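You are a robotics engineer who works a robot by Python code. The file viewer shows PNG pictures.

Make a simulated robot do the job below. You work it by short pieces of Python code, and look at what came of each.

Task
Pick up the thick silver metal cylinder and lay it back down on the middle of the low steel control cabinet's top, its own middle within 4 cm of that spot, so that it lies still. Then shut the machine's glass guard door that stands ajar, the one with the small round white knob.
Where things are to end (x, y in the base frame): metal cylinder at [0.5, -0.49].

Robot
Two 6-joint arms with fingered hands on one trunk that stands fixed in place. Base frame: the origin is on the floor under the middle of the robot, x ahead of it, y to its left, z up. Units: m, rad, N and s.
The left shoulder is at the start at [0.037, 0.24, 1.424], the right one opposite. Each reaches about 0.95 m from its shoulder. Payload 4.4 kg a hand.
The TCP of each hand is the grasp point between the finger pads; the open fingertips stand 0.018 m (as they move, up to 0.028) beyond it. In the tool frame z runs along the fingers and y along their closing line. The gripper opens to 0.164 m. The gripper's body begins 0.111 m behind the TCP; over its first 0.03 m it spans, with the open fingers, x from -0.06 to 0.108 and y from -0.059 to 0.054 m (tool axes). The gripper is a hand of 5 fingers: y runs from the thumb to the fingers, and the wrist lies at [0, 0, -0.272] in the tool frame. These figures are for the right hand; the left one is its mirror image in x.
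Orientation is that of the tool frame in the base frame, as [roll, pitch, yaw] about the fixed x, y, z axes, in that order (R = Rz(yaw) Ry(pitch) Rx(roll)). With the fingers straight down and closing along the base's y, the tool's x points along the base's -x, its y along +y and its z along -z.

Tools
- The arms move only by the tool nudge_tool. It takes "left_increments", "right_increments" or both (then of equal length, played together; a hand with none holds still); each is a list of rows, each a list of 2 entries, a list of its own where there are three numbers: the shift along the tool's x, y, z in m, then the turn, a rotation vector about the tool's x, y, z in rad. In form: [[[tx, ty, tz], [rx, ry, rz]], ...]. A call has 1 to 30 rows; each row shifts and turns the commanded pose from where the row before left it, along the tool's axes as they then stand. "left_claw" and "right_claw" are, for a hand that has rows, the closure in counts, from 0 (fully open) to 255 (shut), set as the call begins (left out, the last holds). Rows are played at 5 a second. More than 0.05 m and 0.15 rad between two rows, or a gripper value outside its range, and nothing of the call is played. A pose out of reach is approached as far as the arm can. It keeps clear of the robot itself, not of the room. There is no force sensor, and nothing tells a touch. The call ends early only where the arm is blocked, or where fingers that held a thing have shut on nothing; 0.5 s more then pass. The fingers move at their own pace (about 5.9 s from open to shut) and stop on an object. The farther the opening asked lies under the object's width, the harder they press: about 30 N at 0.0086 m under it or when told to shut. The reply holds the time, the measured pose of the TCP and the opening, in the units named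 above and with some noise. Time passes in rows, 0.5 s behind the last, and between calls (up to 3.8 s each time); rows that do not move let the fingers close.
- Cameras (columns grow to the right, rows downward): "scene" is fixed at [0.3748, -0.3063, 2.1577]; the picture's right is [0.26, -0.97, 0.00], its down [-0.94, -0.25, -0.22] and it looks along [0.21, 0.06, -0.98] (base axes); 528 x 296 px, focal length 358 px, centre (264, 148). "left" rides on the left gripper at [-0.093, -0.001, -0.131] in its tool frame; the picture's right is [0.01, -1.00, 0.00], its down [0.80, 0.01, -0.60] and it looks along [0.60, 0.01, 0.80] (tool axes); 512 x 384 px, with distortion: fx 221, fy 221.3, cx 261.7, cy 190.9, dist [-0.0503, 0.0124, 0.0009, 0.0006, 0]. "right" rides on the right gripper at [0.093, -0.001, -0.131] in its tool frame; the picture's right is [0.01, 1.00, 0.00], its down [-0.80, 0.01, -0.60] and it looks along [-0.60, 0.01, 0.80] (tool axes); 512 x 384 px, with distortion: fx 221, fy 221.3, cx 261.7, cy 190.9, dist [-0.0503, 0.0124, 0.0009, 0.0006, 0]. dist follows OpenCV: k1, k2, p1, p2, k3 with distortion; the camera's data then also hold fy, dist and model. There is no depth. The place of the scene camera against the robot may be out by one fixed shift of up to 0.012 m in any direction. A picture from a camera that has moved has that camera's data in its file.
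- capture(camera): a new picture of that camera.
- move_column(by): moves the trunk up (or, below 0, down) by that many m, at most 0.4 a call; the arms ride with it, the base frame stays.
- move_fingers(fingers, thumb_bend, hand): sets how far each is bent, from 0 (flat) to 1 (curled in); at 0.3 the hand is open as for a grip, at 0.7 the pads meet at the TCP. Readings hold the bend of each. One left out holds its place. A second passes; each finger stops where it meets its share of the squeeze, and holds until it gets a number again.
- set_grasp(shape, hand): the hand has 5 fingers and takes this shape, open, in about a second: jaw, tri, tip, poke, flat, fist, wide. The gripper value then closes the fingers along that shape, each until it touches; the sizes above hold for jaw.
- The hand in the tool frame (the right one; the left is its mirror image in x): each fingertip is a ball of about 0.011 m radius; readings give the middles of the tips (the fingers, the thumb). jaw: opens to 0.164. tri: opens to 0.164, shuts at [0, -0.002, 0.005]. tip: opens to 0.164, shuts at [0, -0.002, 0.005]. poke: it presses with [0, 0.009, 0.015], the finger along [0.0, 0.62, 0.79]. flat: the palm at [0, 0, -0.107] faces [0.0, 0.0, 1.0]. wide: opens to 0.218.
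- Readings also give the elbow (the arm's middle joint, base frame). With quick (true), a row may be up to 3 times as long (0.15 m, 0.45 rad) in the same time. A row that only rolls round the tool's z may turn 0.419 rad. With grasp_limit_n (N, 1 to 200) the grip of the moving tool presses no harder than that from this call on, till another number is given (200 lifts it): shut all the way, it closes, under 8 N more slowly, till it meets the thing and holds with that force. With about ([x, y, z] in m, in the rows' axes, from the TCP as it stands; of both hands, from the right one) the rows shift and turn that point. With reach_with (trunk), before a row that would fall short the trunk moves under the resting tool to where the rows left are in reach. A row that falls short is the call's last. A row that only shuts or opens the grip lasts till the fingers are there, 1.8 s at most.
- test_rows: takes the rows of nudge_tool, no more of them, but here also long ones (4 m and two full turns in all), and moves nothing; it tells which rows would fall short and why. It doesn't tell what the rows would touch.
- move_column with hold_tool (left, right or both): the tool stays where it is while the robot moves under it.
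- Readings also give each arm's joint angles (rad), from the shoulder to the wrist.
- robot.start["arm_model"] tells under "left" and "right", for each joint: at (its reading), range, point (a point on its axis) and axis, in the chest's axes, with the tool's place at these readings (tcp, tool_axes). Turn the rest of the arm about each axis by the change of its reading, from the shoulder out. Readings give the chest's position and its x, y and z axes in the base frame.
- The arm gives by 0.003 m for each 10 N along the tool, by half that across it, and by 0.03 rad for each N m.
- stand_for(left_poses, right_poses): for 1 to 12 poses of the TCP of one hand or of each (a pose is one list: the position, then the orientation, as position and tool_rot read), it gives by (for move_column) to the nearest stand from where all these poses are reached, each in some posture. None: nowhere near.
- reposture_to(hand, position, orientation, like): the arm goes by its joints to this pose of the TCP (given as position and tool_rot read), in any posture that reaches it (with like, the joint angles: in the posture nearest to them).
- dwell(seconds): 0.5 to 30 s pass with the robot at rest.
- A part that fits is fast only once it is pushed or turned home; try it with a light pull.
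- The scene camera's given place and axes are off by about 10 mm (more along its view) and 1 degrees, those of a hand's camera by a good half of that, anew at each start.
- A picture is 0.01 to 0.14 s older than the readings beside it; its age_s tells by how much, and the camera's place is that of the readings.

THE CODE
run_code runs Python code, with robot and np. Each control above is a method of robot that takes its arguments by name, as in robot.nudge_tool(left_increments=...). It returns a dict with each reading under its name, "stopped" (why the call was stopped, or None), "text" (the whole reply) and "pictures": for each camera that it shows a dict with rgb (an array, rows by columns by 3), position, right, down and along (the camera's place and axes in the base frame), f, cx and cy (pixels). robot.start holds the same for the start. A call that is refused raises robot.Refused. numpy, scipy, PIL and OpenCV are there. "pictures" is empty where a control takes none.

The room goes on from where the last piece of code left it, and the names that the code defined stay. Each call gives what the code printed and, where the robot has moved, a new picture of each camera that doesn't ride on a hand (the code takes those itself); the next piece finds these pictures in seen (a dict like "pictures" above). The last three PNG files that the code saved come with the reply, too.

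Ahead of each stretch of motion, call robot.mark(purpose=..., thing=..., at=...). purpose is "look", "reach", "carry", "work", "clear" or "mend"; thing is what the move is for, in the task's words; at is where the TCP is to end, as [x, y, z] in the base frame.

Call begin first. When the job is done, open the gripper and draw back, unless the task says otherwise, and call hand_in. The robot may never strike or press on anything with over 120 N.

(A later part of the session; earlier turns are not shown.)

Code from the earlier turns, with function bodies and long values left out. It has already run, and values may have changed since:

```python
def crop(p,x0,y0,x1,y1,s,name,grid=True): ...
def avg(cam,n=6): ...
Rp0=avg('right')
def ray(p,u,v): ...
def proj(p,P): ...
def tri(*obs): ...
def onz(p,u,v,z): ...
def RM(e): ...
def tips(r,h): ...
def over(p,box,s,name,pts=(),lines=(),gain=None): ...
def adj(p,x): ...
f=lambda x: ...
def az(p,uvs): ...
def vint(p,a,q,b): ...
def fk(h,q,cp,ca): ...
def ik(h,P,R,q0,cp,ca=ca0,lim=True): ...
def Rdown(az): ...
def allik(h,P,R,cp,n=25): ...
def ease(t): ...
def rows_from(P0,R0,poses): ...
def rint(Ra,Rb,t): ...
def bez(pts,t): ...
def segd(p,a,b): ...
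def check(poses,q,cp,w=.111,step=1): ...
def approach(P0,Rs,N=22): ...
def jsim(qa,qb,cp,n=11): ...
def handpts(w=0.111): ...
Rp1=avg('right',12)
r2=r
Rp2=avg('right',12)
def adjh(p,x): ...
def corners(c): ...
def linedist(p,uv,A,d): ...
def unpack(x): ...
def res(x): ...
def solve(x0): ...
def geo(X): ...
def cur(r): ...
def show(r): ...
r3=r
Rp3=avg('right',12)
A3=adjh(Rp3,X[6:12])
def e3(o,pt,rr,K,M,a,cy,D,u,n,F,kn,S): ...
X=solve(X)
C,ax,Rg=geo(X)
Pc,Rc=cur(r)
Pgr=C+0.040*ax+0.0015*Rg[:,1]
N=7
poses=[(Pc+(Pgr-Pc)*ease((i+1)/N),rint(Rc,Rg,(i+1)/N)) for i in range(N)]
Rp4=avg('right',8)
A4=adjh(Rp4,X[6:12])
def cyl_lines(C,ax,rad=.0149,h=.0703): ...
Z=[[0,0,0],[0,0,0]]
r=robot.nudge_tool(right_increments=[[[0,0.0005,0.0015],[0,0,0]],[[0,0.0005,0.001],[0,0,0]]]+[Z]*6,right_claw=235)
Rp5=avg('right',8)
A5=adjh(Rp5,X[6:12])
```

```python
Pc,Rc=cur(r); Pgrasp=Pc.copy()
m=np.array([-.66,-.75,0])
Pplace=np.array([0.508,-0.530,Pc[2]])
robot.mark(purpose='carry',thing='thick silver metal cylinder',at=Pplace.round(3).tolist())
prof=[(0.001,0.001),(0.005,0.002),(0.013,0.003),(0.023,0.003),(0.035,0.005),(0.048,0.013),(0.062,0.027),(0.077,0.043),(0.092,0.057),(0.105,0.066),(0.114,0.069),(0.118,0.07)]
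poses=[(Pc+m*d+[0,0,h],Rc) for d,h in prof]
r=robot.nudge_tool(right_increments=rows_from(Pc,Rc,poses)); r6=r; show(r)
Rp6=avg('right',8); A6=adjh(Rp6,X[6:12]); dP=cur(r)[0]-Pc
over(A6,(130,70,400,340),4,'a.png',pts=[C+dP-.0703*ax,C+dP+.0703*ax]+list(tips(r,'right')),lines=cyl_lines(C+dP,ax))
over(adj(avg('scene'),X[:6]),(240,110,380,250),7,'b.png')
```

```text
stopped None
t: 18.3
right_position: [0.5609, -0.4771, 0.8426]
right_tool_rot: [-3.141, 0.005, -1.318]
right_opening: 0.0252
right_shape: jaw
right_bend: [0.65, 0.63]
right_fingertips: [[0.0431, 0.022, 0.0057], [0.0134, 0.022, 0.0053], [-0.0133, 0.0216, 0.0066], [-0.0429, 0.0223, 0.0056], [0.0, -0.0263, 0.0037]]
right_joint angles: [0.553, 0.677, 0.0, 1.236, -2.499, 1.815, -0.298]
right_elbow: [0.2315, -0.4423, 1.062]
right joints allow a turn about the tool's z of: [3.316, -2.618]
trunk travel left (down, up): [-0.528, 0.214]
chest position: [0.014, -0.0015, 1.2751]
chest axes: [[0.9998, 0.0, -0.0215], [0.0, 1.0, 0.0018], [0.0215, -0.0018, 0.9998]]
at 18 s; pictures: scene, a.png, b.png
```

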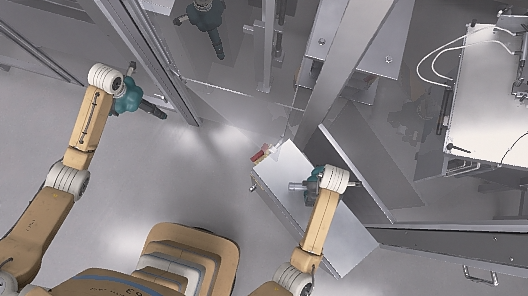

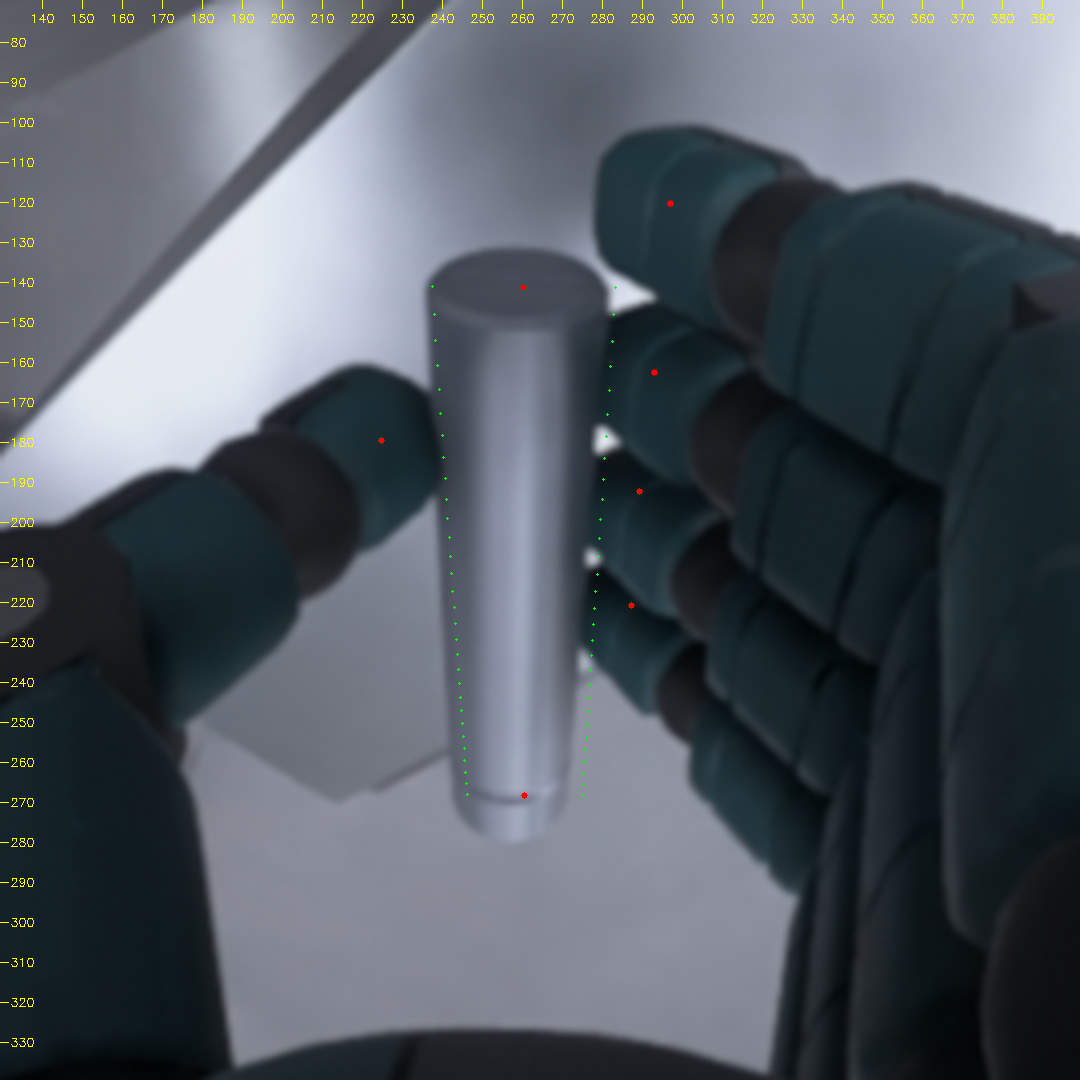

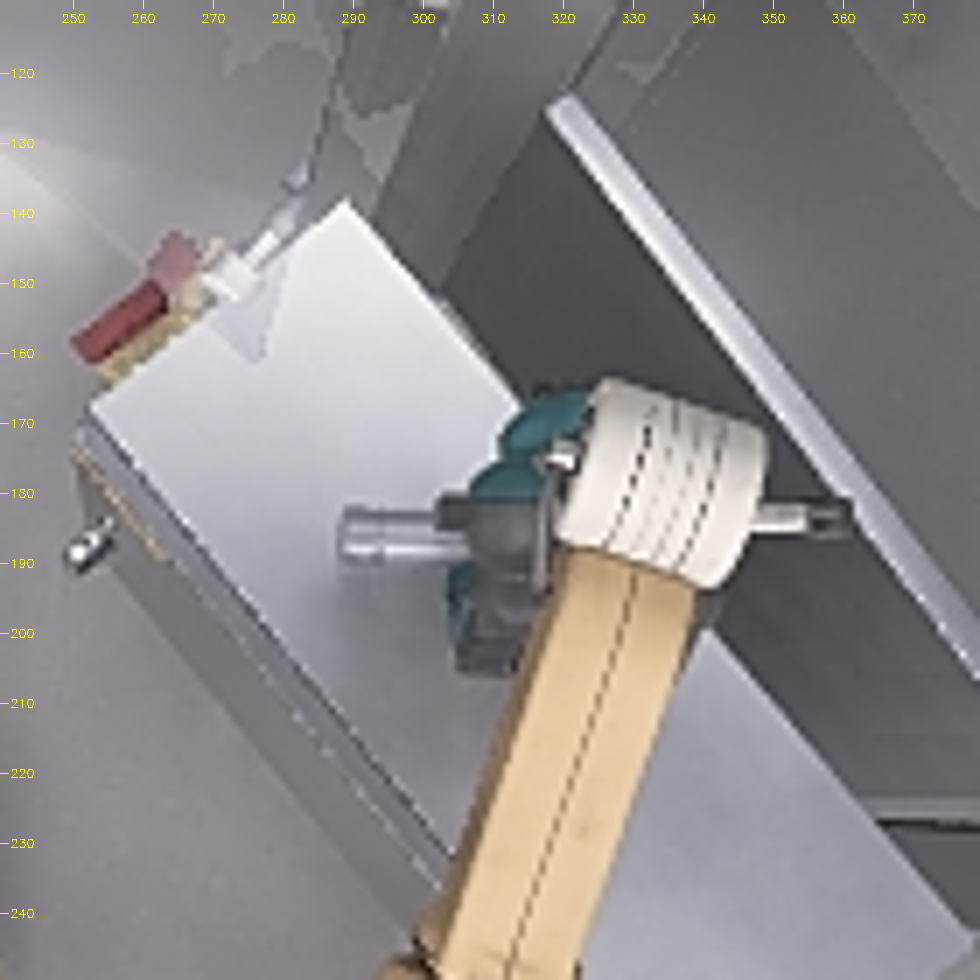

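```python
Pc,Rc=cur(r)
Pplace=np.array([0.5075,-0.530,0.7722])
N=12
poses=[(bez([Pc,[Pplace[0]+.003,Pplace[1]+.003,Pc[2]],Pplace+[0,0,.02],Pplace],ease((i+1)/N)),rint(Rc,Rg,(i+1)/N)) for i in range(N)]
r=robot.nudge_tool(right_increments=rows_from(Pc,Rc,poses)); r7=r; show(r)
Rp7=avg('right',8); A7=adjh(Rp7,X[6:12]); dP=cur(r)[0]-Pgrasp
over(A7,(130,70,400,340),4,'a.png',pts=[C+dP-.0703*ax,C+dP+.0703*ax]+list(tips(r,'right')),lines=cyl_lines(C+dP,ax))
```

```text
stopped None
t: 20.9
right_position: [0.5061, -0.5295, 0.7743]
right_tool_rot: [-3.14, 0.006, -1.318]
right_opening: 0.0254
right_shape: jaw
right_bend: [0.65, 0.63]
right_fingertips: [[0.0431, 0.022, 0.0057], [0.0134, 0.022, 0.0053], [-0.0133, 0.0216, 0.0066], [-0.0429, 0.0223, 0.0056], [0.0, -0.0263, 0.0037]]
right_joint angles: [0.382, 0.737, 0.0, 1.215, -2.433, 1.648, -0.379]
right_elbow: [0.1779, -0.4668, 1.0482]
right joints allow a turn about the tool's z of: [3.316, -2.618]
trunk travel left (down, up): [-0.528, 0.214]
chest position: [0.0122, -0.0025, 1.2747]
chest axes: [[0.9998, 0.0, -0.0208], [0.0, 1.0, 0.002], [0.0208, -0.002, 0.9998]]
at 21 s; pictures: scene, a.png
```

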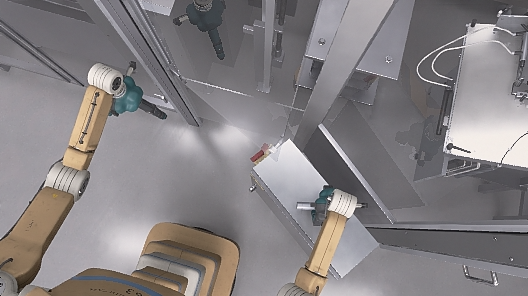

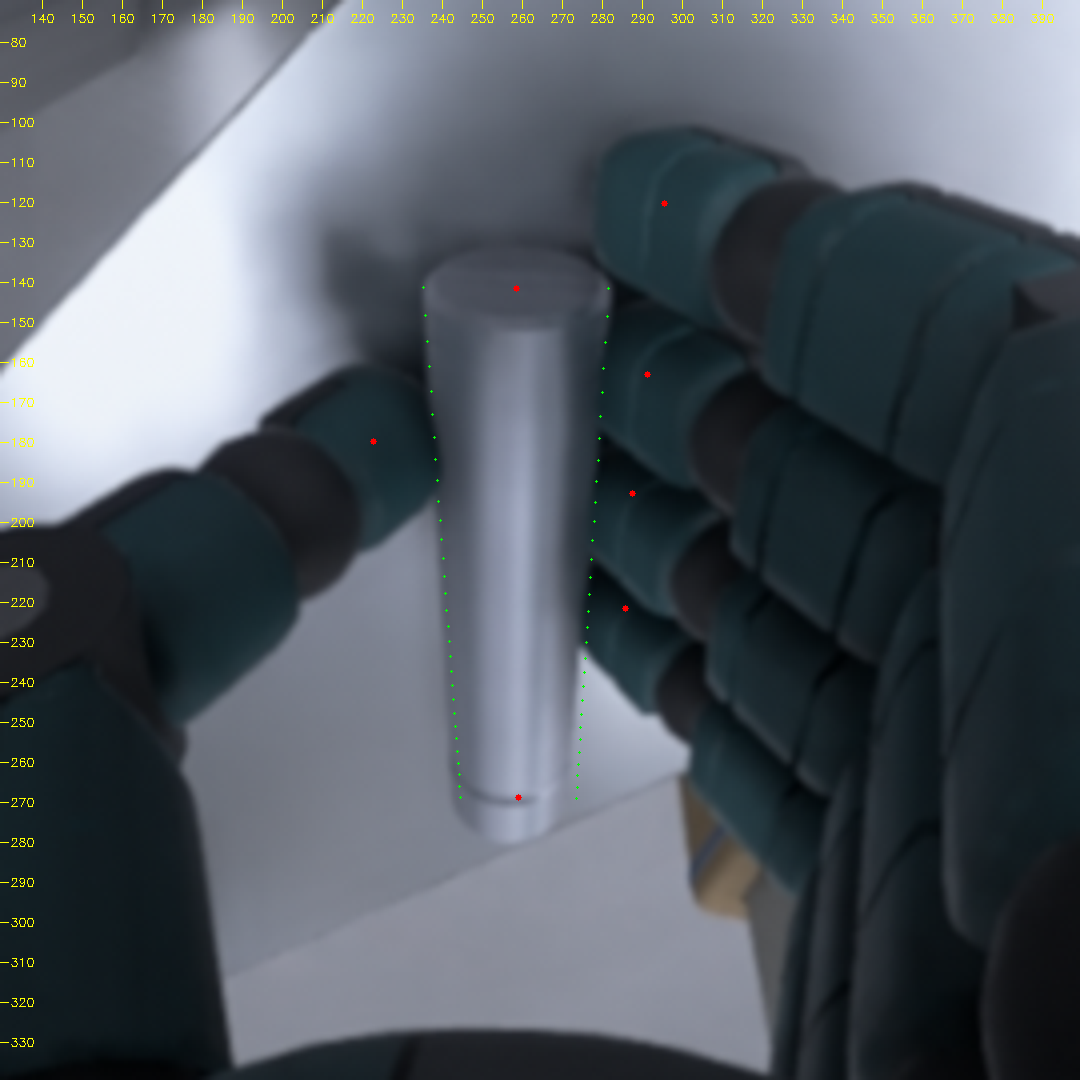

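```python
r=robot.nudge_tool(right_increments=[[[0,0,0.0017],[0,0,0]]]); print(r['right_position'],r['right_tool_rot'])
robot.mark(purpose='clear',thing='thick silver metal cylinder',at=[0.506,-0.53,0.85])
r=robot.nudge_tool(right_increments=[Z]*3,right_claw=201); show(r)
Rp8=avg('right',8); A8=adjh(Rp8,X[6:12]); dP=cur(r)[0]-Pgrasp
over(A8,(130,70,400,340),4,'a.png',pts=[C+dP-.0703*ax,C+dP+.0703*ax]+list(tips(r,'right')),lines=cyl_lines(C+dP,ax))
```

```text
[0.5061, -0.5296, 0.7741] [-3.14, 0.006, -1.318]
stopped None
t: 23.0
right_position: [0.5075, -0.5304, 0.772]
right_tool_rot: [-3.139, -0.001, -1.317]
right_opening: 0.0347
right_shape: jaw
right_bend: [0.63, 0.61]
right_fingertips: [[0.043, 0.0268, 0.0068], [0.0136, 0.027, 0.0073], [-0.0137, 0.027, 0.0072], [-0.0434, 0.0278, 0.0067], [0.0007, -0.0325, 0.0031]]
right_joint angles: [0.384, 0.733, 0.0, 1.211, -2.443, 1.644, -0.38]
right_elbow: [0.1763, -0.4694, 1.0452]
right joints allow a turn about the tool's z of: [3.316, -2.618]
trunk travel left (down, up): [-0.528, 0.214]
chest position: [0.0115, -0.0033, 1.2749]
chest axes: [[0.9998, 0.0, -0.0205], [0.0, 1.0, 0.0017], [0.0205, -0.0017, 0.9998]]
at 23 s; pictures: scene, a.png
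```

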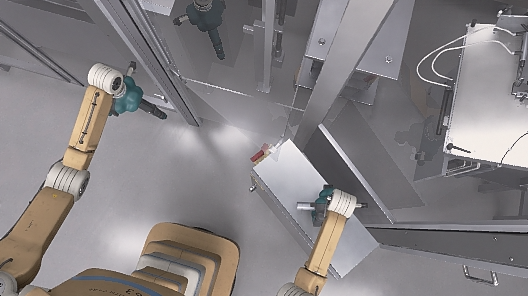

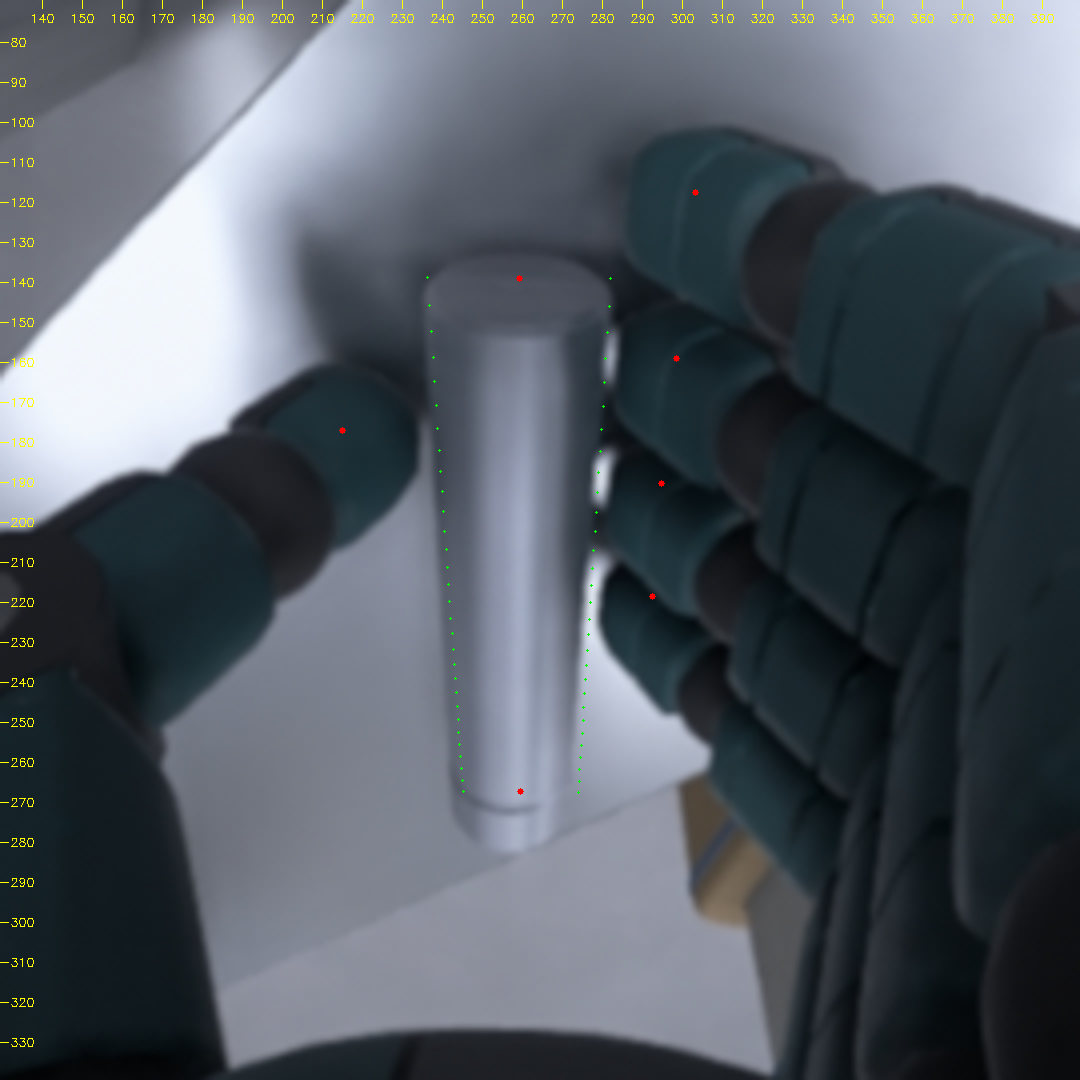

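```python
Sc=adj(avg('scene',12),X[:6]); A0,A1,A2,A3,A4=[adjh(p,X[6:12]) for p in (Rp0,Rp1,Rp2,Rp3,Rp4)]
D=np.array([*X[29:31],X[32]]); th0=X[31]; ud=np.array([np.sin(th0),np.cos(th0),0]); nd=np.array([-ud[1],ud[0],0])
def onplane(p,uv,P,n):
    o,d=ray(p,*uv); return (o+d*((P-o)@n)/(d@n)).round(4)
for uv in [(185,83),(181,78),(178,75),(171,69),(169,62),(145,15),(177,70),(150,16)]:
    Q=onplane(Sc,uv,D,nd); print(uv,Q,((Q-D)@ud).round(3))
print('rail',onz(Sc,183,77.5,.78),onz(Sc,303,110,.78))
a_s=np.mean(az(Sc,[(293,140),(304,110),(324.5,60),(348,0)]));a_0=np.mean(az(A0,[(285,270),(290,328)]))
print('post left',vint(Sc,a_s,A0,a_0))
for A,uvs in ((A1,[(0,92),(170,52)]),(A2,[(0,95),(125,64)]),(A3,[(0,159),(205,54)])):
    a=az(A,uvs); print(a,vint(Sc,a_s,A,np.mean(a)),vint(A0,a_0,A,np.mean(a)))
a_s2=np.mean(az(Sc,[(302,151),(317.3,125)]))
for A,uvs in ((A1,[(0,22),(180,29)]),(A2,[(5,29),(140,29)]),(A3,[(0,28),(200,30)])):
    a=az(A,uvs); print('right',a,vint(Sc,a_s2,A,np.mean(a)))
over(Sc,(120,0,230,135),8,'a.png')
over(A3,(0,0,240,340),4,'b.png',gain=(40,2))
over(A0,(240,170,310,330),7,'c.png',gain=(40,1.4))
```

```text
(185, 83) [0.8231 0.1342 0.8146] 0.483
(181, 78) [0.8287 0.146  0.8445] 0.496
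(178, 75) [0.8344 0.1584 0.8529] 0.51
(171, 69) [0.8501 0.1922 0.8543] 0.547
(169, 62) [0.8417 0.174  0.9436] 0.527
(145, 15) [0.834  0.1576 1.2633] 0.509
(177, 70) [0.8273 0.1431 0.9237] 0.493
(150, 16) [0.821  0.1296 1.2907] 0.478
rail [0.8552 0.161  0.78  ] [ 0.8565 -0.3494  0.78  ]
post left [ 0.856 -0.356]
[24.57, 25.21] [ 0.855 -0.355] [ 0.853 -0.356]
[25.1, 25.41] [ 0.851 -0.355] [ 0.848 -0.357]
[36.21, 34.45] [ 0.846 -0.355] [ 0.842 -0.357]
right [12.41, 13.46] [ 0.855 -0.431]
right [13.61, 13.45] [ 0.849 -0.429]
right [14.12, 14.87] [ 0.859 -0.432]
at 23 s; pictures: a.png, b.png, c.png
```

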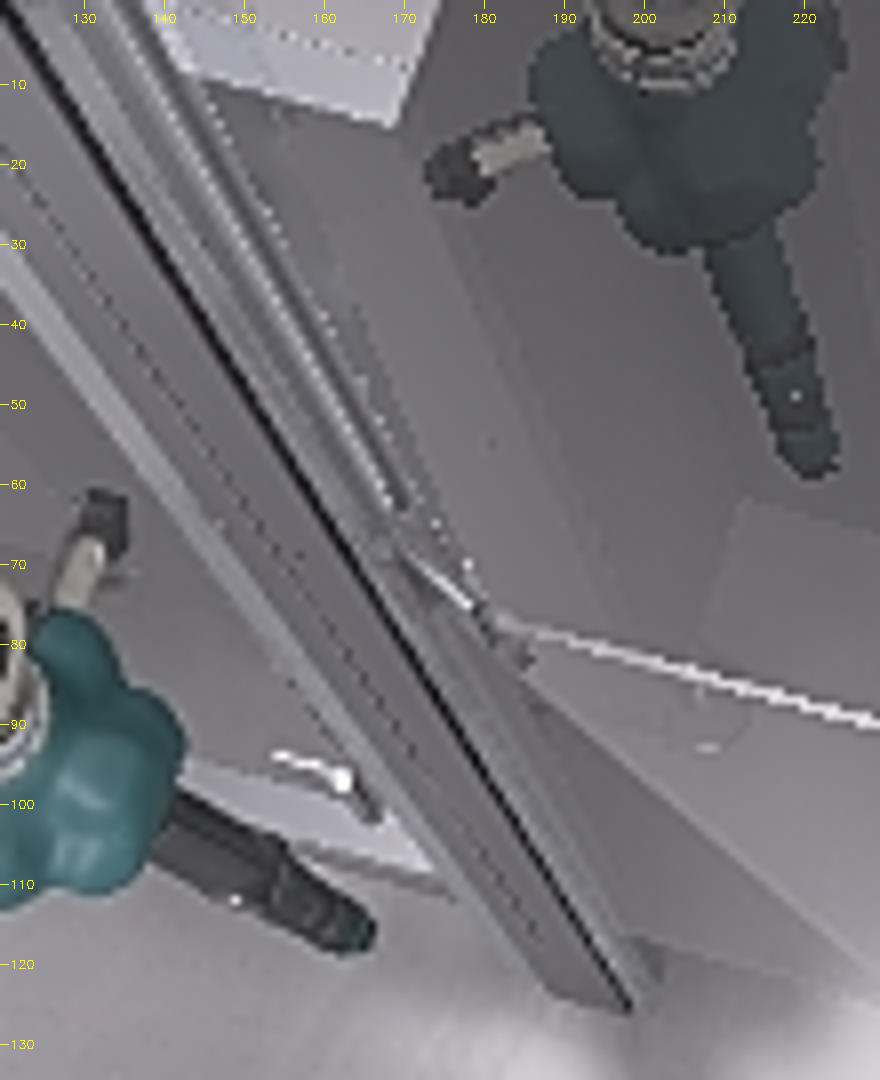

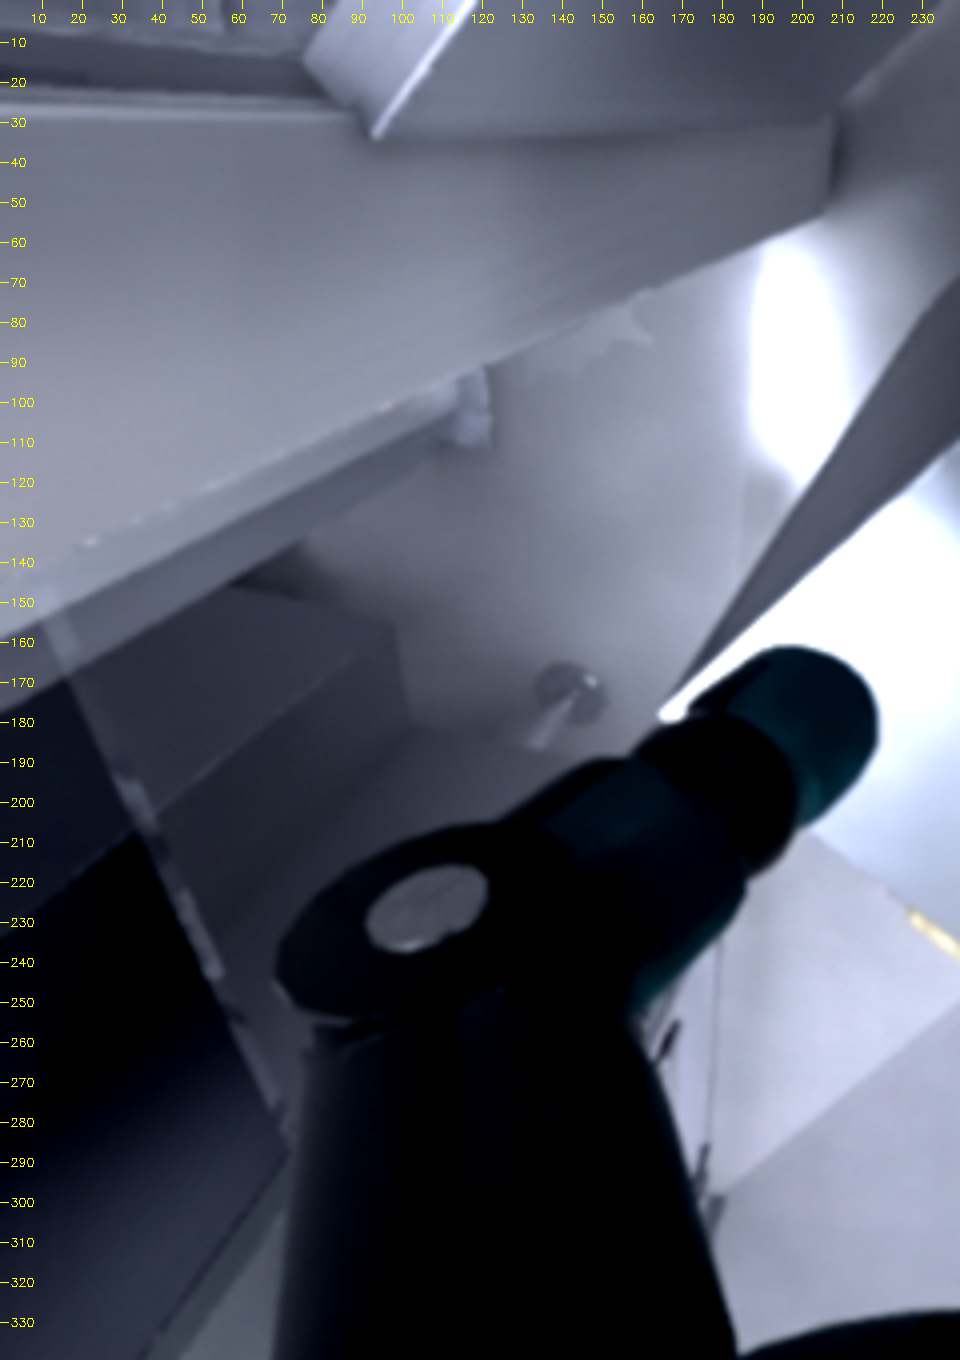

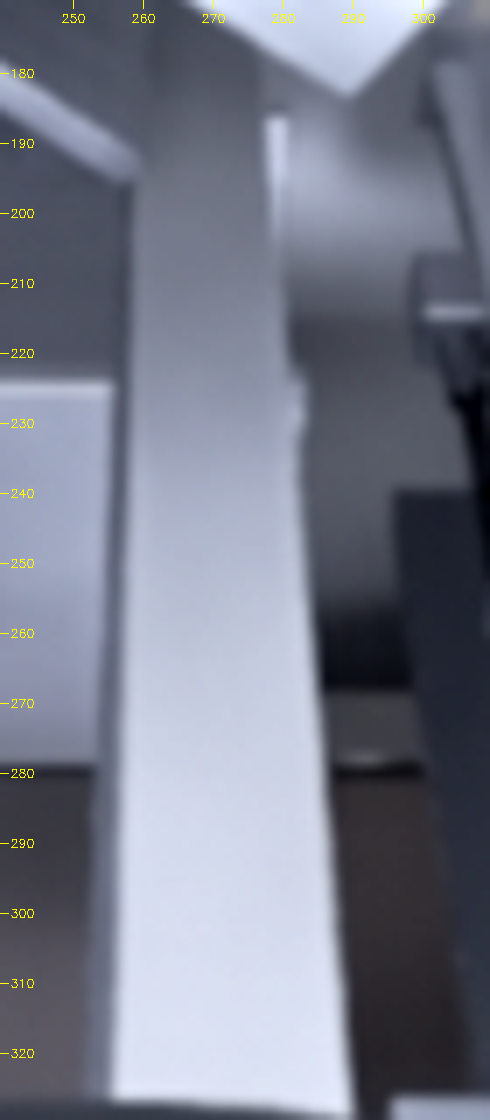

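```python
Hg=np.array([*(D+0.535*ud)[:2],1.099])
def knob(th,off=0.037):
    u=np.array([np.sin(th),np.cos(th),0]); return Hg-(0.535-0.0116)*u+off*np.array([-u[1],u[0],0])
def Rfw(yaw,pit):
    z=np.array([np.cos(yaw)*np.cos(pit),np.sin(yaw)*np.cos(pit),-np.sin(pit)]); x=np.array([np.sin(yaw),-np.cos(yaw),0]); return np.c_[x,np.cross(z,x),z]
def push_pose(th):
    R=Rfw(-0.35*max(0,min(th,th0)),np.radians(10)); return knob(th)-R@np.array([0,0.004,0.017]),R
print(Hg,knob(th0),knob(0))
Pc,Rc=cur(r); Pk,Rk=push_pose(th0+0.065)
up=[(Pc+[0,0,h],Rc) for h in (0,0.002,0.008,0.02,0.038)]
P1=up[-1][0]; N=20
def eo(t): return 0.9*t+1.2*t*t-1.1*t**3
way=up+[(bez([P1,P1+[0,0,.14],Pk+[-.07,-.06,-.01],Pk],eo((i+1)/N)),rint(Rc,Rk,ease((i+1)/N))) for i in range(N)]
q=np.array(r['right_joint angles']); cp=np.array(r['chest position'])
q=check(way,q,cp,w=.07,step=2)
pushp=[push_pose(t) for t in np.linspace(th0,0,5)]
check(pushp,q,cp,w=.07)
rows=rows_from(Pc,Rc,way); print(max(np.linalg.norm(a) for a,b in rows),max(np.linalg.norm(b) for a,b in rows))
print([round(float((P+handpts(.06)@R.T)[:,2].min()),3) for P,R in way])
print(robot.test_rows(right_increments=rows_from(Pc,Rc,way+pushp))['text'])
```

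```text
[0.84501744 0.18124326 1.099     ] [ 0.59092407 -0.27783529  1.099     ] [ 0.80801744 -0.34215674  1.099     ]
0 [ 0.507 -0.53   0.772] [ 0.4   0.71  0.    1.16 -2.47  1.64 -0.4 ] 0.0 elb [ 0.19 -0.46  1.05] door hand 0.165 arm axis 0.253
2 [ 0.507 -0.53   0.78 ] [ 0.4   0.72  0.    1.18 -2.46  1.65 -0.39] 0.0 elb [ 0.19 -0.47  1.05] door hand 0.165 arm axis 0.253
4 [ 0.507 -0.53   0.81 ] [ 0.41  0.76  0.    1.24 -2.42  1.71 -0.36] 0.0 elb [ 0.18 -0.48  1.06] door hand 0.165 arm axis 0.253
6 [ 0.507 -0.524  0.852] [ 0.38  0.83  0.    1.38 -2.34  1.76 -0.27] 0.0 elb [ 0.17 -0.49  1.07] door hand 0.160 arm axis 0.253
8 [ 0.504 -0.504  0.901] [ 0.31  0.92  0.    1.6  -2.21  1.74 -0.1 ] 0.0 elb [ 0.15 -0.52  1.09] door hand 0.142 arm axis 0.254
10 [ 0.502 -0.468  0.952] [ 0.23  1.04  0.    1.86 -2.11  1.63  0.13] 0.0 elb [ 0.12 -0.54  1.11] door hand 0.113 arm axis 0.260
12 [ 0.5   -0.423  1.001] [ 0.16  1.15  0.    2.11 -2.12  1.49  0.4 ] 0.0 elb [ 0.09 -0.56  1.14] door hand 0.081 arm axis 0.275
14 [ 0.502 -0.375  1.041] [ 0.14  1.12  0.    2.33 -2.31  1.46  0.63] 0.0 elb [ 0.09 -0.56  1.13] door hand 0.063 arm axis 0.300
16 [ 0.509 -0.331  1.072] [ 0.16  0.84  0.    2.48 -2.64  1.59  0.61] 0.0 elb [ 0.1  -0.5   1.05] door hand 0.054 arm axis 0.325
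18 [ 0.52  -0.297  1.091] [ 0.14  0.4   0.    2.54 -3.03  1.58  0.34] 0.0 elb [ 0.1  -0.38  0.96] door hand 0.054 arm axis 0.342
20 [ 0.532 -0.274  1.101] [ 0.07  0.03  0.    2.52 -3.27  1.34  0.07] 0.0 elb [ 0.08 -0.25  0.93] door hand 0.052 arm axis 0.350
22 [ 0.542 -0.262  1.105] [ 0.   -0.18  0.    2.48 -3.34  1.1  -0.06] 0.0 elb [ 0.05 -0.18  0.93] door hand 0.053 arm axis 0.350
24 [ 0.546 -0.258  1.106] [-0.02 -0.24  0.    2.46 -3.35  1.01 -0.1 ] 0.0 elb [ 0.05 -0.16  0.93] door hand 0.052 arm axis 0.349
0 [ 0.575 -0.275  1.106] [ 0.06 -0.03  0.    2.38 -3.34  1.05  0.1 ] 0.0 elb [ 0.07 -0.23  0.92] door hand 0.019 arm axis 0.317
1 [ 0.626 -0.301  1.106] [ 0.17  0.24  0.    2.23 -3.23  1.02  0.31] 0.0 elb [ 0.12 -0.32  0.94] door hand 0.000 arm axis 0.262
2 [ 0.68  -0.321  1.106] [ 0.27  0.38  0.    2.05 -3.12  0.93  0.37] 0.0 elb [ 0.15 -0.37  0.97] door hand 0.012 arm axis 0.207
3 [ 0.735 -0.334  1.106] [ 0.38  0.44  0.    1.84 -3.02  0.82  0.34] 0.0 elb [ 0.19 -0.38  0.99] door hand 0.009 arm axis 0.153
4 [ 0.792 -0.342  1.106] [ 0.5   0.46  0.    1.61 -2.91  0.71  0.25] 0.0 elb [ 0.23 -0.38  1.02] door hand 0.000 arm axis 0.103
0.033107626548505735 0.10777890538720898
[0.754, 0.756, 0.762, 0.774, 0.792, 0.811, 0.831, 0.852, 0.873, 0.894, 0.914, 0.934, 0.952, 0.969, 0.984, 0.998, 1.009, 1.019, 1.027, 1.033, 1.037, 1.04, 1.042, 1.043, 1.044]
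right hand would fall short: row 18, 19, 20, 21, 22, 23, 24, 25, 26, 27, 28, 29, 30 (row 18: joint 3 at its end (1 is at the shoulder); short by 0.009 m and 0.035 rad; another posture of the arm reaches the last pose; with reach_with the robot looks for a place from which the rows are in reach)
right fingertips at the last pose, as now bent (base frame): [[0.793, -0.385, 1.076], [0.793, -0.356, 1.076], [0.793, -0.328, 1.076], [0.793, -0.299, 1.076], [0.799, -0.342, 1.135]]
at 23 s; pictures: scene
```

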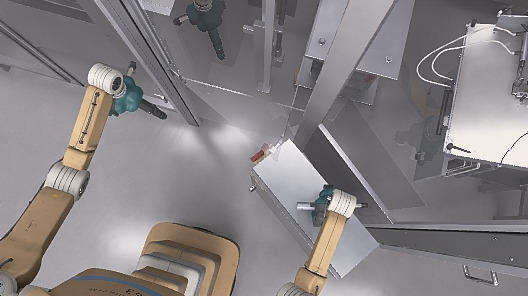

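```python
cpn=np.array(r['chest position']); can=np.array(r['chest axes'])
for dzz in (0,0.14):
  for pit in (10,25,40,55):
    for yaw in (0,8,15,25):
        R=Rfw(np.radians(yaw),np.radians(pit)); q=np.array([.2,.4,0,2.2,-2.8,1.3,.2]); Q=[]
        for t in np.linspace(th0+.06,-.01,6):
            q,e=ik('right',knob(t)-R@np.array([0,.004,.017]),R,q,cpn+[0,0,dzz],can,lim=False); Q.append(q)
        Q=np.array(Q); print(dzz,pit,yaw,'q2 %.2f..%.2f q4max %.2f q5min %.2f q6max %.2f'%(Q[:,1].min(),Q[:,1].max(),Q[:,3].max(),Q[:,4].min(),Q[:,5].max()))
```

```text
0 10 0 q2 0.15..0.48 q4max 2.46 q5min -3.11 q6max 1.04
0 10 8 q2 0.46..0.62 q4max 2.44 q5min -2.90 q6max 0.94
0 10 15 q2 0.62..0.75 q4max 2.39 q5min -2.73 q6max 0.77
0 10 25 q2 0.68..0.93 q4max 2.28 q5min -2.39 q6max 0.66
0 25 0 q2 0.33..0.56 q4max 2.48 q5min -3.00 q6max 1.55
0 25 8 q2 0.59..0.71 q4max 2.45 q5min -2.73 q6max 1.38
0 25 15 q2 0.65..0.86 q4max 2.41 q5min -2.53 q6max 1.17
0 25 25 q2 0.70..1.06 q4max 2.31 q5min -2.24 q6max 0.98
0 40 0 q2 0.46..0.59 q4max 2.37 q5min -2.79 q6max 1.91
0 40 8 q2 0.59..0.71 q4max 2.35 q5min -2.54 q6max 1.74
0 40 15 q2 0.63..0.83 q4max 2.32 q5min -2.39 q6max 1.57
0 40 25 q2 0.67..0.98 q4max 2.24 q5min -2.19 q6max 1.35
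0 55 0 q2 0.50..0.58 q4max 2.18 q5min -2.71 q6max 2.15
0 55 8 q2 0.55..0.65 q4max 2.17 q5min -2.60 q6max 2.05
0 55 15 q2 0.58..0.71 q4max 2.14 q5min -2.50 q6max 1.95
0 55 25 q2 0.61..0.79 q4max 2.09 q5min -2.39 q6max 1.83
0.14 10 0 q2 -0.01..0.34 q4max 2.17 q5min -3.07 q6max 0.54
0.14 10 8 q2 0.19..0.43 q4max 2.15 q5min -2.76 q6max 0.52
0.14 10 15 q2 0.35..0.50 q4max 2.11 q5min -2.49 q6max 0.49
0.14 10 25 q2 0.54..0.60 q4max 2.02 q5min -1.99 q6max 0.59
0.14 25 0 q2 0.07..0.39 q4max 2.28 q5min -3.09 q6max 1.05
0.14 25 8 q2 0.28..0.48 q4max 2.26 q5min -2.86 q6max 1.00
0.14 25 15 q2 0.45..0.56 q4max 2.22 q5min -2.65 q6max 0.92
0.14 25 25 q2 0.58..0.67 q4max 2.13 q5min -2.32 q6max 0.81
0.14 40 0 q2 0.19..0.43 q4max 2.27 q5min -3.04 q6max 1.51
0.14 40 8 q2 0.36..0.51 q4max 2.25 q5min -2.81 q6max 1.44
0.14 40 15 q2 0.49..0.59 q4max 2.22 q5min -2.62 q6max 1.36
0.14 40 25 q2 0.57..0.68 q4max 2.15 q5min -2.36 q6max 1.24
0.14 55 0 q2 0.28..0.45 q4max 2.15 q5min -2.91 q6max 1.85
0.14 55 8 q2 0.39..0.50 q4max 2.13 q5min -2.73 q6max 1.79
0.14 55 15 q2 0.47..0.55 q4max 2.11 q5min -2.58 q6max 1.73
0.14 55 25 q2 0.53..0.61 q4max 2.06 q5min -2.40 q6max 1.65
at 23 s; pictures: none, as the robot has not moved
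```

```python
Rk=Rfw(np.radians(11),np.radians(20))
TS=np.array([[0.043,0.011,0.007],[0.014,0.011,0.007],[-0.014,0.011,0.007],[-0.043,0.011,0.007],[0,-0.014,0.003]])
def push_pose(th,rk=0.012):
    u=np.array([np.sin(th),np.cos(th),0]); n=np.array([-u[1],u[0],0]); F=knob(th)
    B=(TS-[0.004,0.002,0.006])@Rk.T; h=B@n; rho=np.linalg.norm(B-np.outer(h,n),axis=1); e=np.maximum(rho-rk,0)
    need=np.where(e<.011,np.sqrt(np.maximum(.011**2-e**2,0))-h,-1)
    return F+need.max()*n-Rk@np.array([0.004,0.002,0.006]),Rk
for t in (th0,th0/2,0): print(push_pose(t)[0])
Pc,Rc=cur(r); Pk=push_pose(th0+0.06)[0]
up=[(Pc+[0,0,h],Rc) for h in (0,0.002,0.009,0.022,0.038,0.05)]
def wayto(P1,Rc,N=20): return [(bez([P1,P1+[0,0,.14],Pk+[-.04,-.06,-.01],Pk],ease((i+1)/N)),rint(Rc,Rk,ease(((i+1)/N)**1.2))) for i in range(N)]
way=wayto(up[-1][0],Rc)
q=check(way,np.array(r['right_joint angles']),cpn,w=.07,step=2)
print(robot.test_rows(right_increments=rows_from(Pc,Rc,up[-1:]+way+[push_pose(t) for t in np.linspace(th0,-.02,6)]))['text'])
r=robot.nudge_tool(right_increments=rows_from(Pc,Rc,up),right_claw=175); show(r)
Rp9=avg('right',8); A9=adjh(Rp9,X[6:12]); Ct=np.array([.5,-.49,.768])
over(A9,(130,70,400,340),4,'a.png',pts=[Ct-.0703*ax,Ct+.0703*ax],lines=cyl_lines(Ct,ax))
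```

```text
[ 0.57160132 -0.26849051  1.10293151]
[ 0.67770067 -0.31607296  1.10293151]
[ 0.79058645 -0.33917552  1.10293151]
0 [ 0.507 -0.53   0.825] [ 0.41  0.78  0.    1.27 -2.4   1.74 -0.34] 0.0 elb [ 0.18 -0.48  1.06] door hand 0.165 arm axis 0.253
2 [ 0.507 -0.528  0.847] [ 0.39  0.82  0.    1.35 -2.34  1.75 -0.3 ] 0.0 elb [ 0.18 -0.49  1.07] door hand 0.163 arm axis 0.257
4 [ 0.507 -0.516  0.887] [ 0.34  0.9   0.    1.5  -2.22  1.74 -0.2 ] 0.0 elb [ 0.16 -0.51  1.08] door hand 0.151 arm axis 0.261
6 [ 0.508 -0.487  0.936] [ 0.28  1.01  0.    1.7  -2.08  1.66 -0.04] 0.0 elb [ 0.13 -0.54  1.11] door hand 0.125 arm axis 0.263
8 [ 0.509 -0.441  0.987] [ 0.21  1.13  0.    1.93 -1.98  1.51  0.16] 0.0 elb [ 0.11 -0.56  1.14] door hand 0.088 arm axis 0.267
10 [ 0.513 -0.385  1.033] [ 0.17  1.21  0.    2.14 -2.01  1.35  0.38] 0.0 elb [ 0.09 -0.57  1.16] door hand 0.062 arm axis 0.278
12 [ 0.52  -0.331  1.068] [ 0.17  1.15  0.    2.31 -2.19  1.29  0.54] 0.0 elb [ 0.1  -0.56  1.14] door hand 0.042 arm axis 0.296
14 [ 0.529 -0.29   1.09 ] [ 0.16  0.94  0.    2.42 -2.44  1.32  0.55] 0.0 elb [ 0.1  -0.53  1.08] door hand 0.036 arm axis 0.312
16 [ 0.538 -0.264  1.1  ] [ 0.13  0.71  0.    2.46 -2.64  1.29  0.45] 0.0 elb [ 0.1  -0.47  1.01] door hand 0.031 arm axis 0.322
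18 [ 0.544 -0.253  1.103] [ 0.09  0.58  0.    2.46 -2.74  1.22  0.35] 0.0 elb [ 0.09 -0.43  0.98] door hand 0.027 arm axis 0.326
19 [ 0.544 -0.251  1.103] [ 0.08  0.56  0.    2.46 -2.76  1.21  0.34] 0.0 elb [ 0.08 -0.43  0.98] door hand 0.026 arm axis 0.326
every row is in reach
right fingertips at the last pose, as now bent (base frame): [[0.805, -0.383, 1.074], [0.8, -0.354, 1.074], [0.795, -0.327, 1.074], [0.789, -0.298, 1.074], [0.813, -0.337, 1.13]]
stopped None
t: 25.5
right_position: [0.5078, -0.5304, 0.8185]
right_tool_rot: [-3.139, -0.003, -1.317]
right_opening: 0.0515
right_shape: jaw
right_bend: [0.57, 0.57]
right_fingertips: [[0.0432, 0.0375, 0.0067], [0.0141, 0.0365, 0.0068], [-0.0144, 0.0369, 0.0068], [-0.0429, 0.0378, 0.0072], [-0.0001, -0.0403, 0.0024]]
right_joint angles: [0.389, 0.796, 0.0, 1.314, -2.379, 1.738, -0.323]
right_elbow: [0.1733, -0.483, 1.0622]
right joints allow a turn about the tool's z of: [3.316, -2.618]
trunk travel left (down, up): [-0.528, 0.214]
chest position: [0.0117, -0.0031, 1.2752]
chest axes: [[0.9998, 0.0001, -0.0206], [0.0, 1.0, 0.002], [0.0206, -0.002, 0.9998]]
at 26 s; pictures: scene, a.png
```

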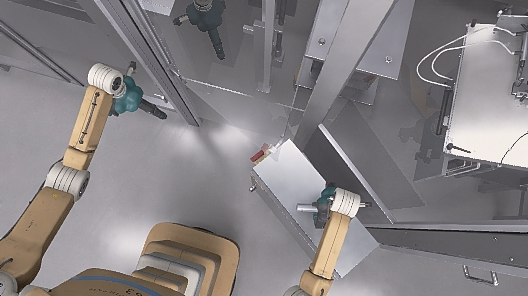

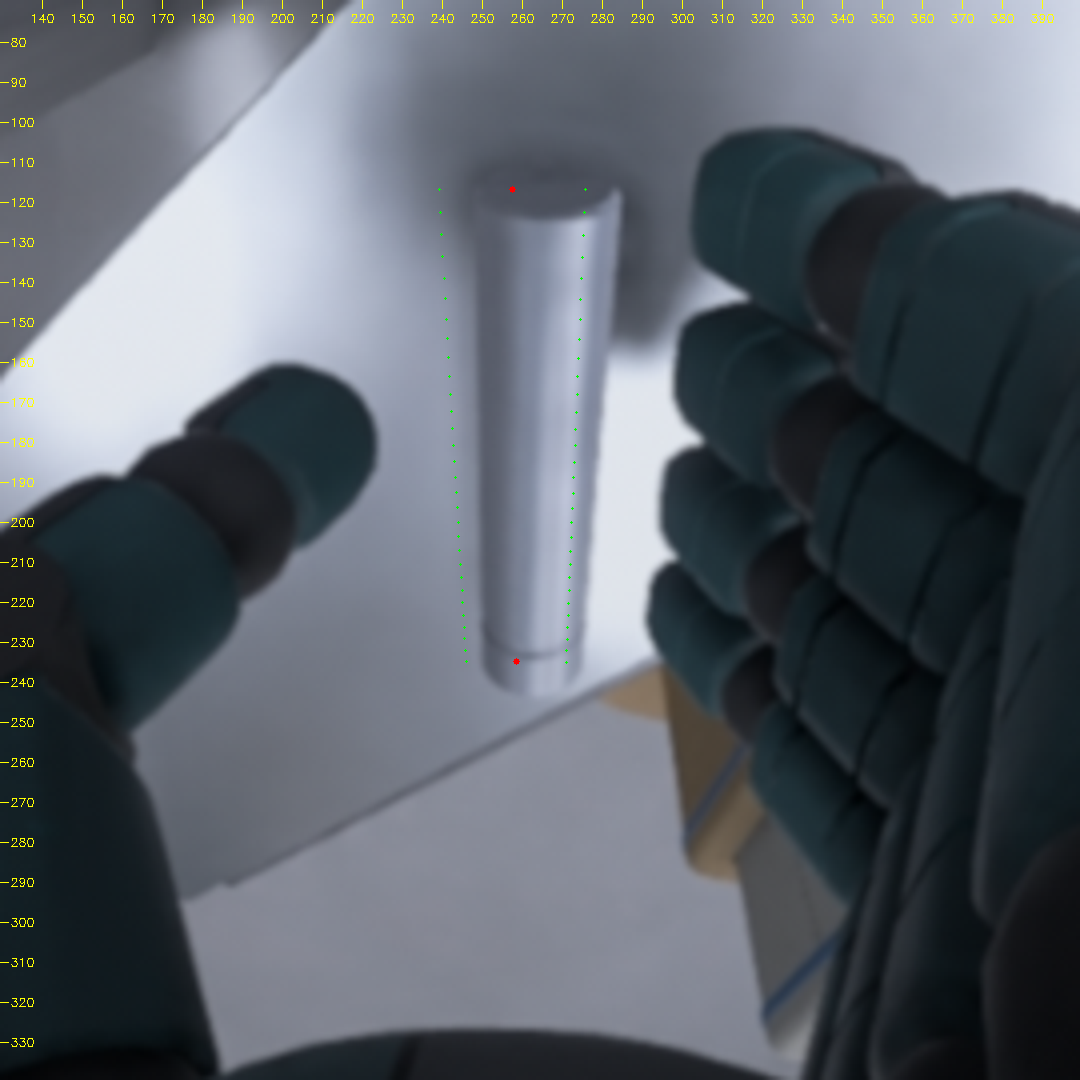

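```python
def prof_row(p,v0=195,v1=205): return p['rgb'][v0:v1,225:293].astype(float).mean((0,2))
def shift(p,q):
    a,b=np.gradient(prof_row(p)),np.gradient(prof_row(q)); xs_=np.arange(len(a)); ss=np.arange(-15,15,.05)
    return ss[np.argmax([np.dot(a,np.interp(xs_+s,xs_,b)) for s in ss])]
r=robot.dwell(seconds=1.5); print(r['t'],r['right_position'])
Rp10=avg('right',8); print(shift(Rp9,Rp10))
over(adjh(Rp10,X[6:12]),(130,70,400,340),4,'a.png',pts=[Ct-.0703*ax,Ct+.0703*ax],lines=cyl_lines(Ct,ax))
```

```text
27.0 [0.5081, -0.5302, 0.8185]
1.0000000000002274
at 27 s; pictures: scene, a.png
```

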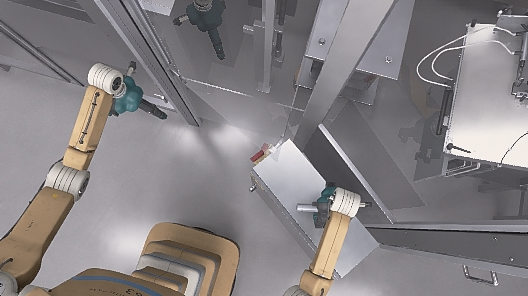

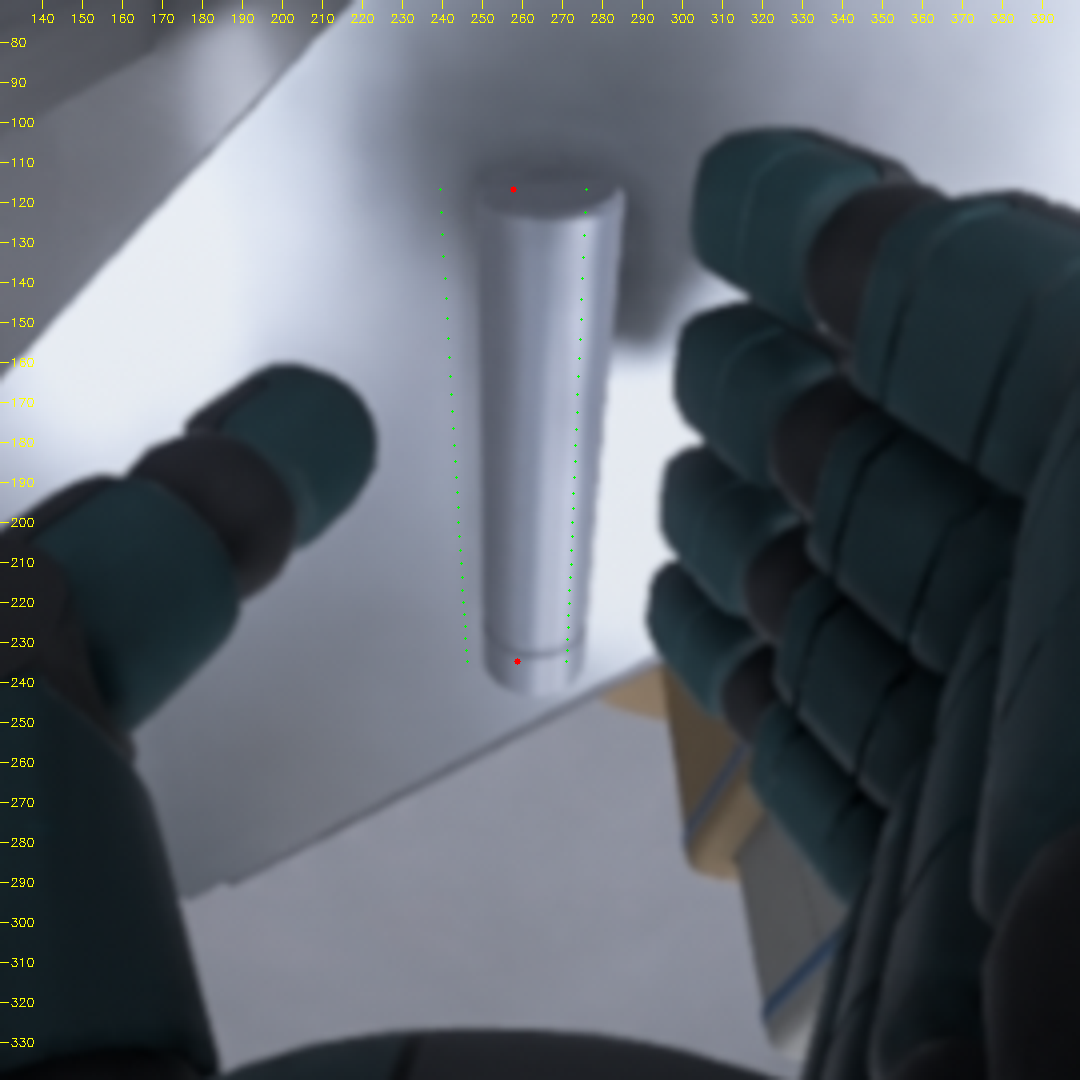

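```python
r=robot.dwell(seconds=2); print(r['t'],r['right_position'])
Rp11=avg('right',8)
def edge(p):
    a=p['rgb'][175:215,270:290].astype(float).mean((0,2)); g=np.maximum(np.diff(a),0)**2; return (g*np.arange(len(g))).sum()/g.sum()+270.5
print([round(edge(p),2) for p in (Rp9,Rp10,Rp11)])
```

```text
29.0 [0.5081, -0.5303, 0.8185]
[np.float64(278.35), np.float64(278.86), np.float64(278.82)]
at 29 s; pictures: scene
```

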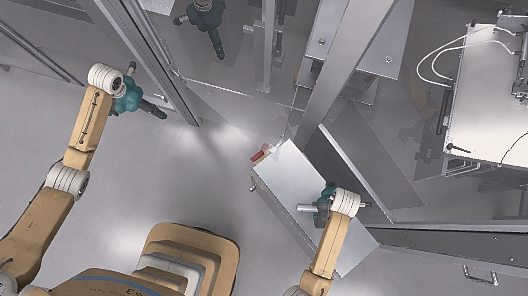

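```python
Pc,Rc=cur(r); way=wayto(Pc,Rc)
kc=knob(th0,0.027)
cl=min(np.linalg.norm(P+handpts(.065)@R.T-kc,axis=1).min() for P,R in way); print('knob clearance',cl)
assert cl>0.028
robot.mark(purpose='reach',thing='glass guard door (white knob)',at=Pk.round(3).tolist())
r=robot.nudge_tool(right_increments=rows_from(Pc,Rc,way),right_claw=252); r12=r; show(r)
Rp12=avg('right',8); A12=adjh(Rp12,X[6:12]); S12=adj(avg('scene'),X[:6])
def door_lines(th):
    u=np.array([np.sin(th),np.cos(th),0]); H=np.array([Hg[0],Hg[1],D[2]]); E=H-.535*u; return [(E,H),(E,E+[0,0,.7])]
over(A12,(0,0,512,384),3,'a.png',pts=[knob(th0),knob(th0,0)],lines=door_lines(th0)+door_lines(0))
over(S12,(220,100,390,280),6,'b.png',pts=[knob(th0),Ct]+list(tips(r,'right')))
```

```text
knob clearance 0.03084190252536659
stopped None
t: 33.5
right_position: [0.5422, -0.2523, 1.1058]
right_tool_rot: [-1.924, 0.004, -1.378]
right_opening: 0.0001
right_shape: jaw
right_bend: [0.71, 0.72]
right_fingertips: [[0.0425, 0.0067, 0.0063], [0.0143, 0.0075, 0.0059], [-0.0141, 0.0069, 0.0064], [-0.0432, 0.0067, 0.0063], [0.0, -0.012, 0.0022]]
right_joint angles: [0.086, 0.62, 0.0, 2.496, -2.744, 1.208, 0.403]
right_elbow: [0.0819, -0.4452, 0.9902]
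right joints allow a turn about the tool's z of: [2.618, -3.316]
trunk travel left (down, up): [-0.528, 0.214]
chest position: [0.012, -0.0008, 1.2754]
chest axes: [[0.9998, 0.0, -0.0198], [0.0, 1.0, 0.0009], [0.0198, -0.0009, 0.9998]]
at 33 s; pictures: scene, a.png, b.png
```

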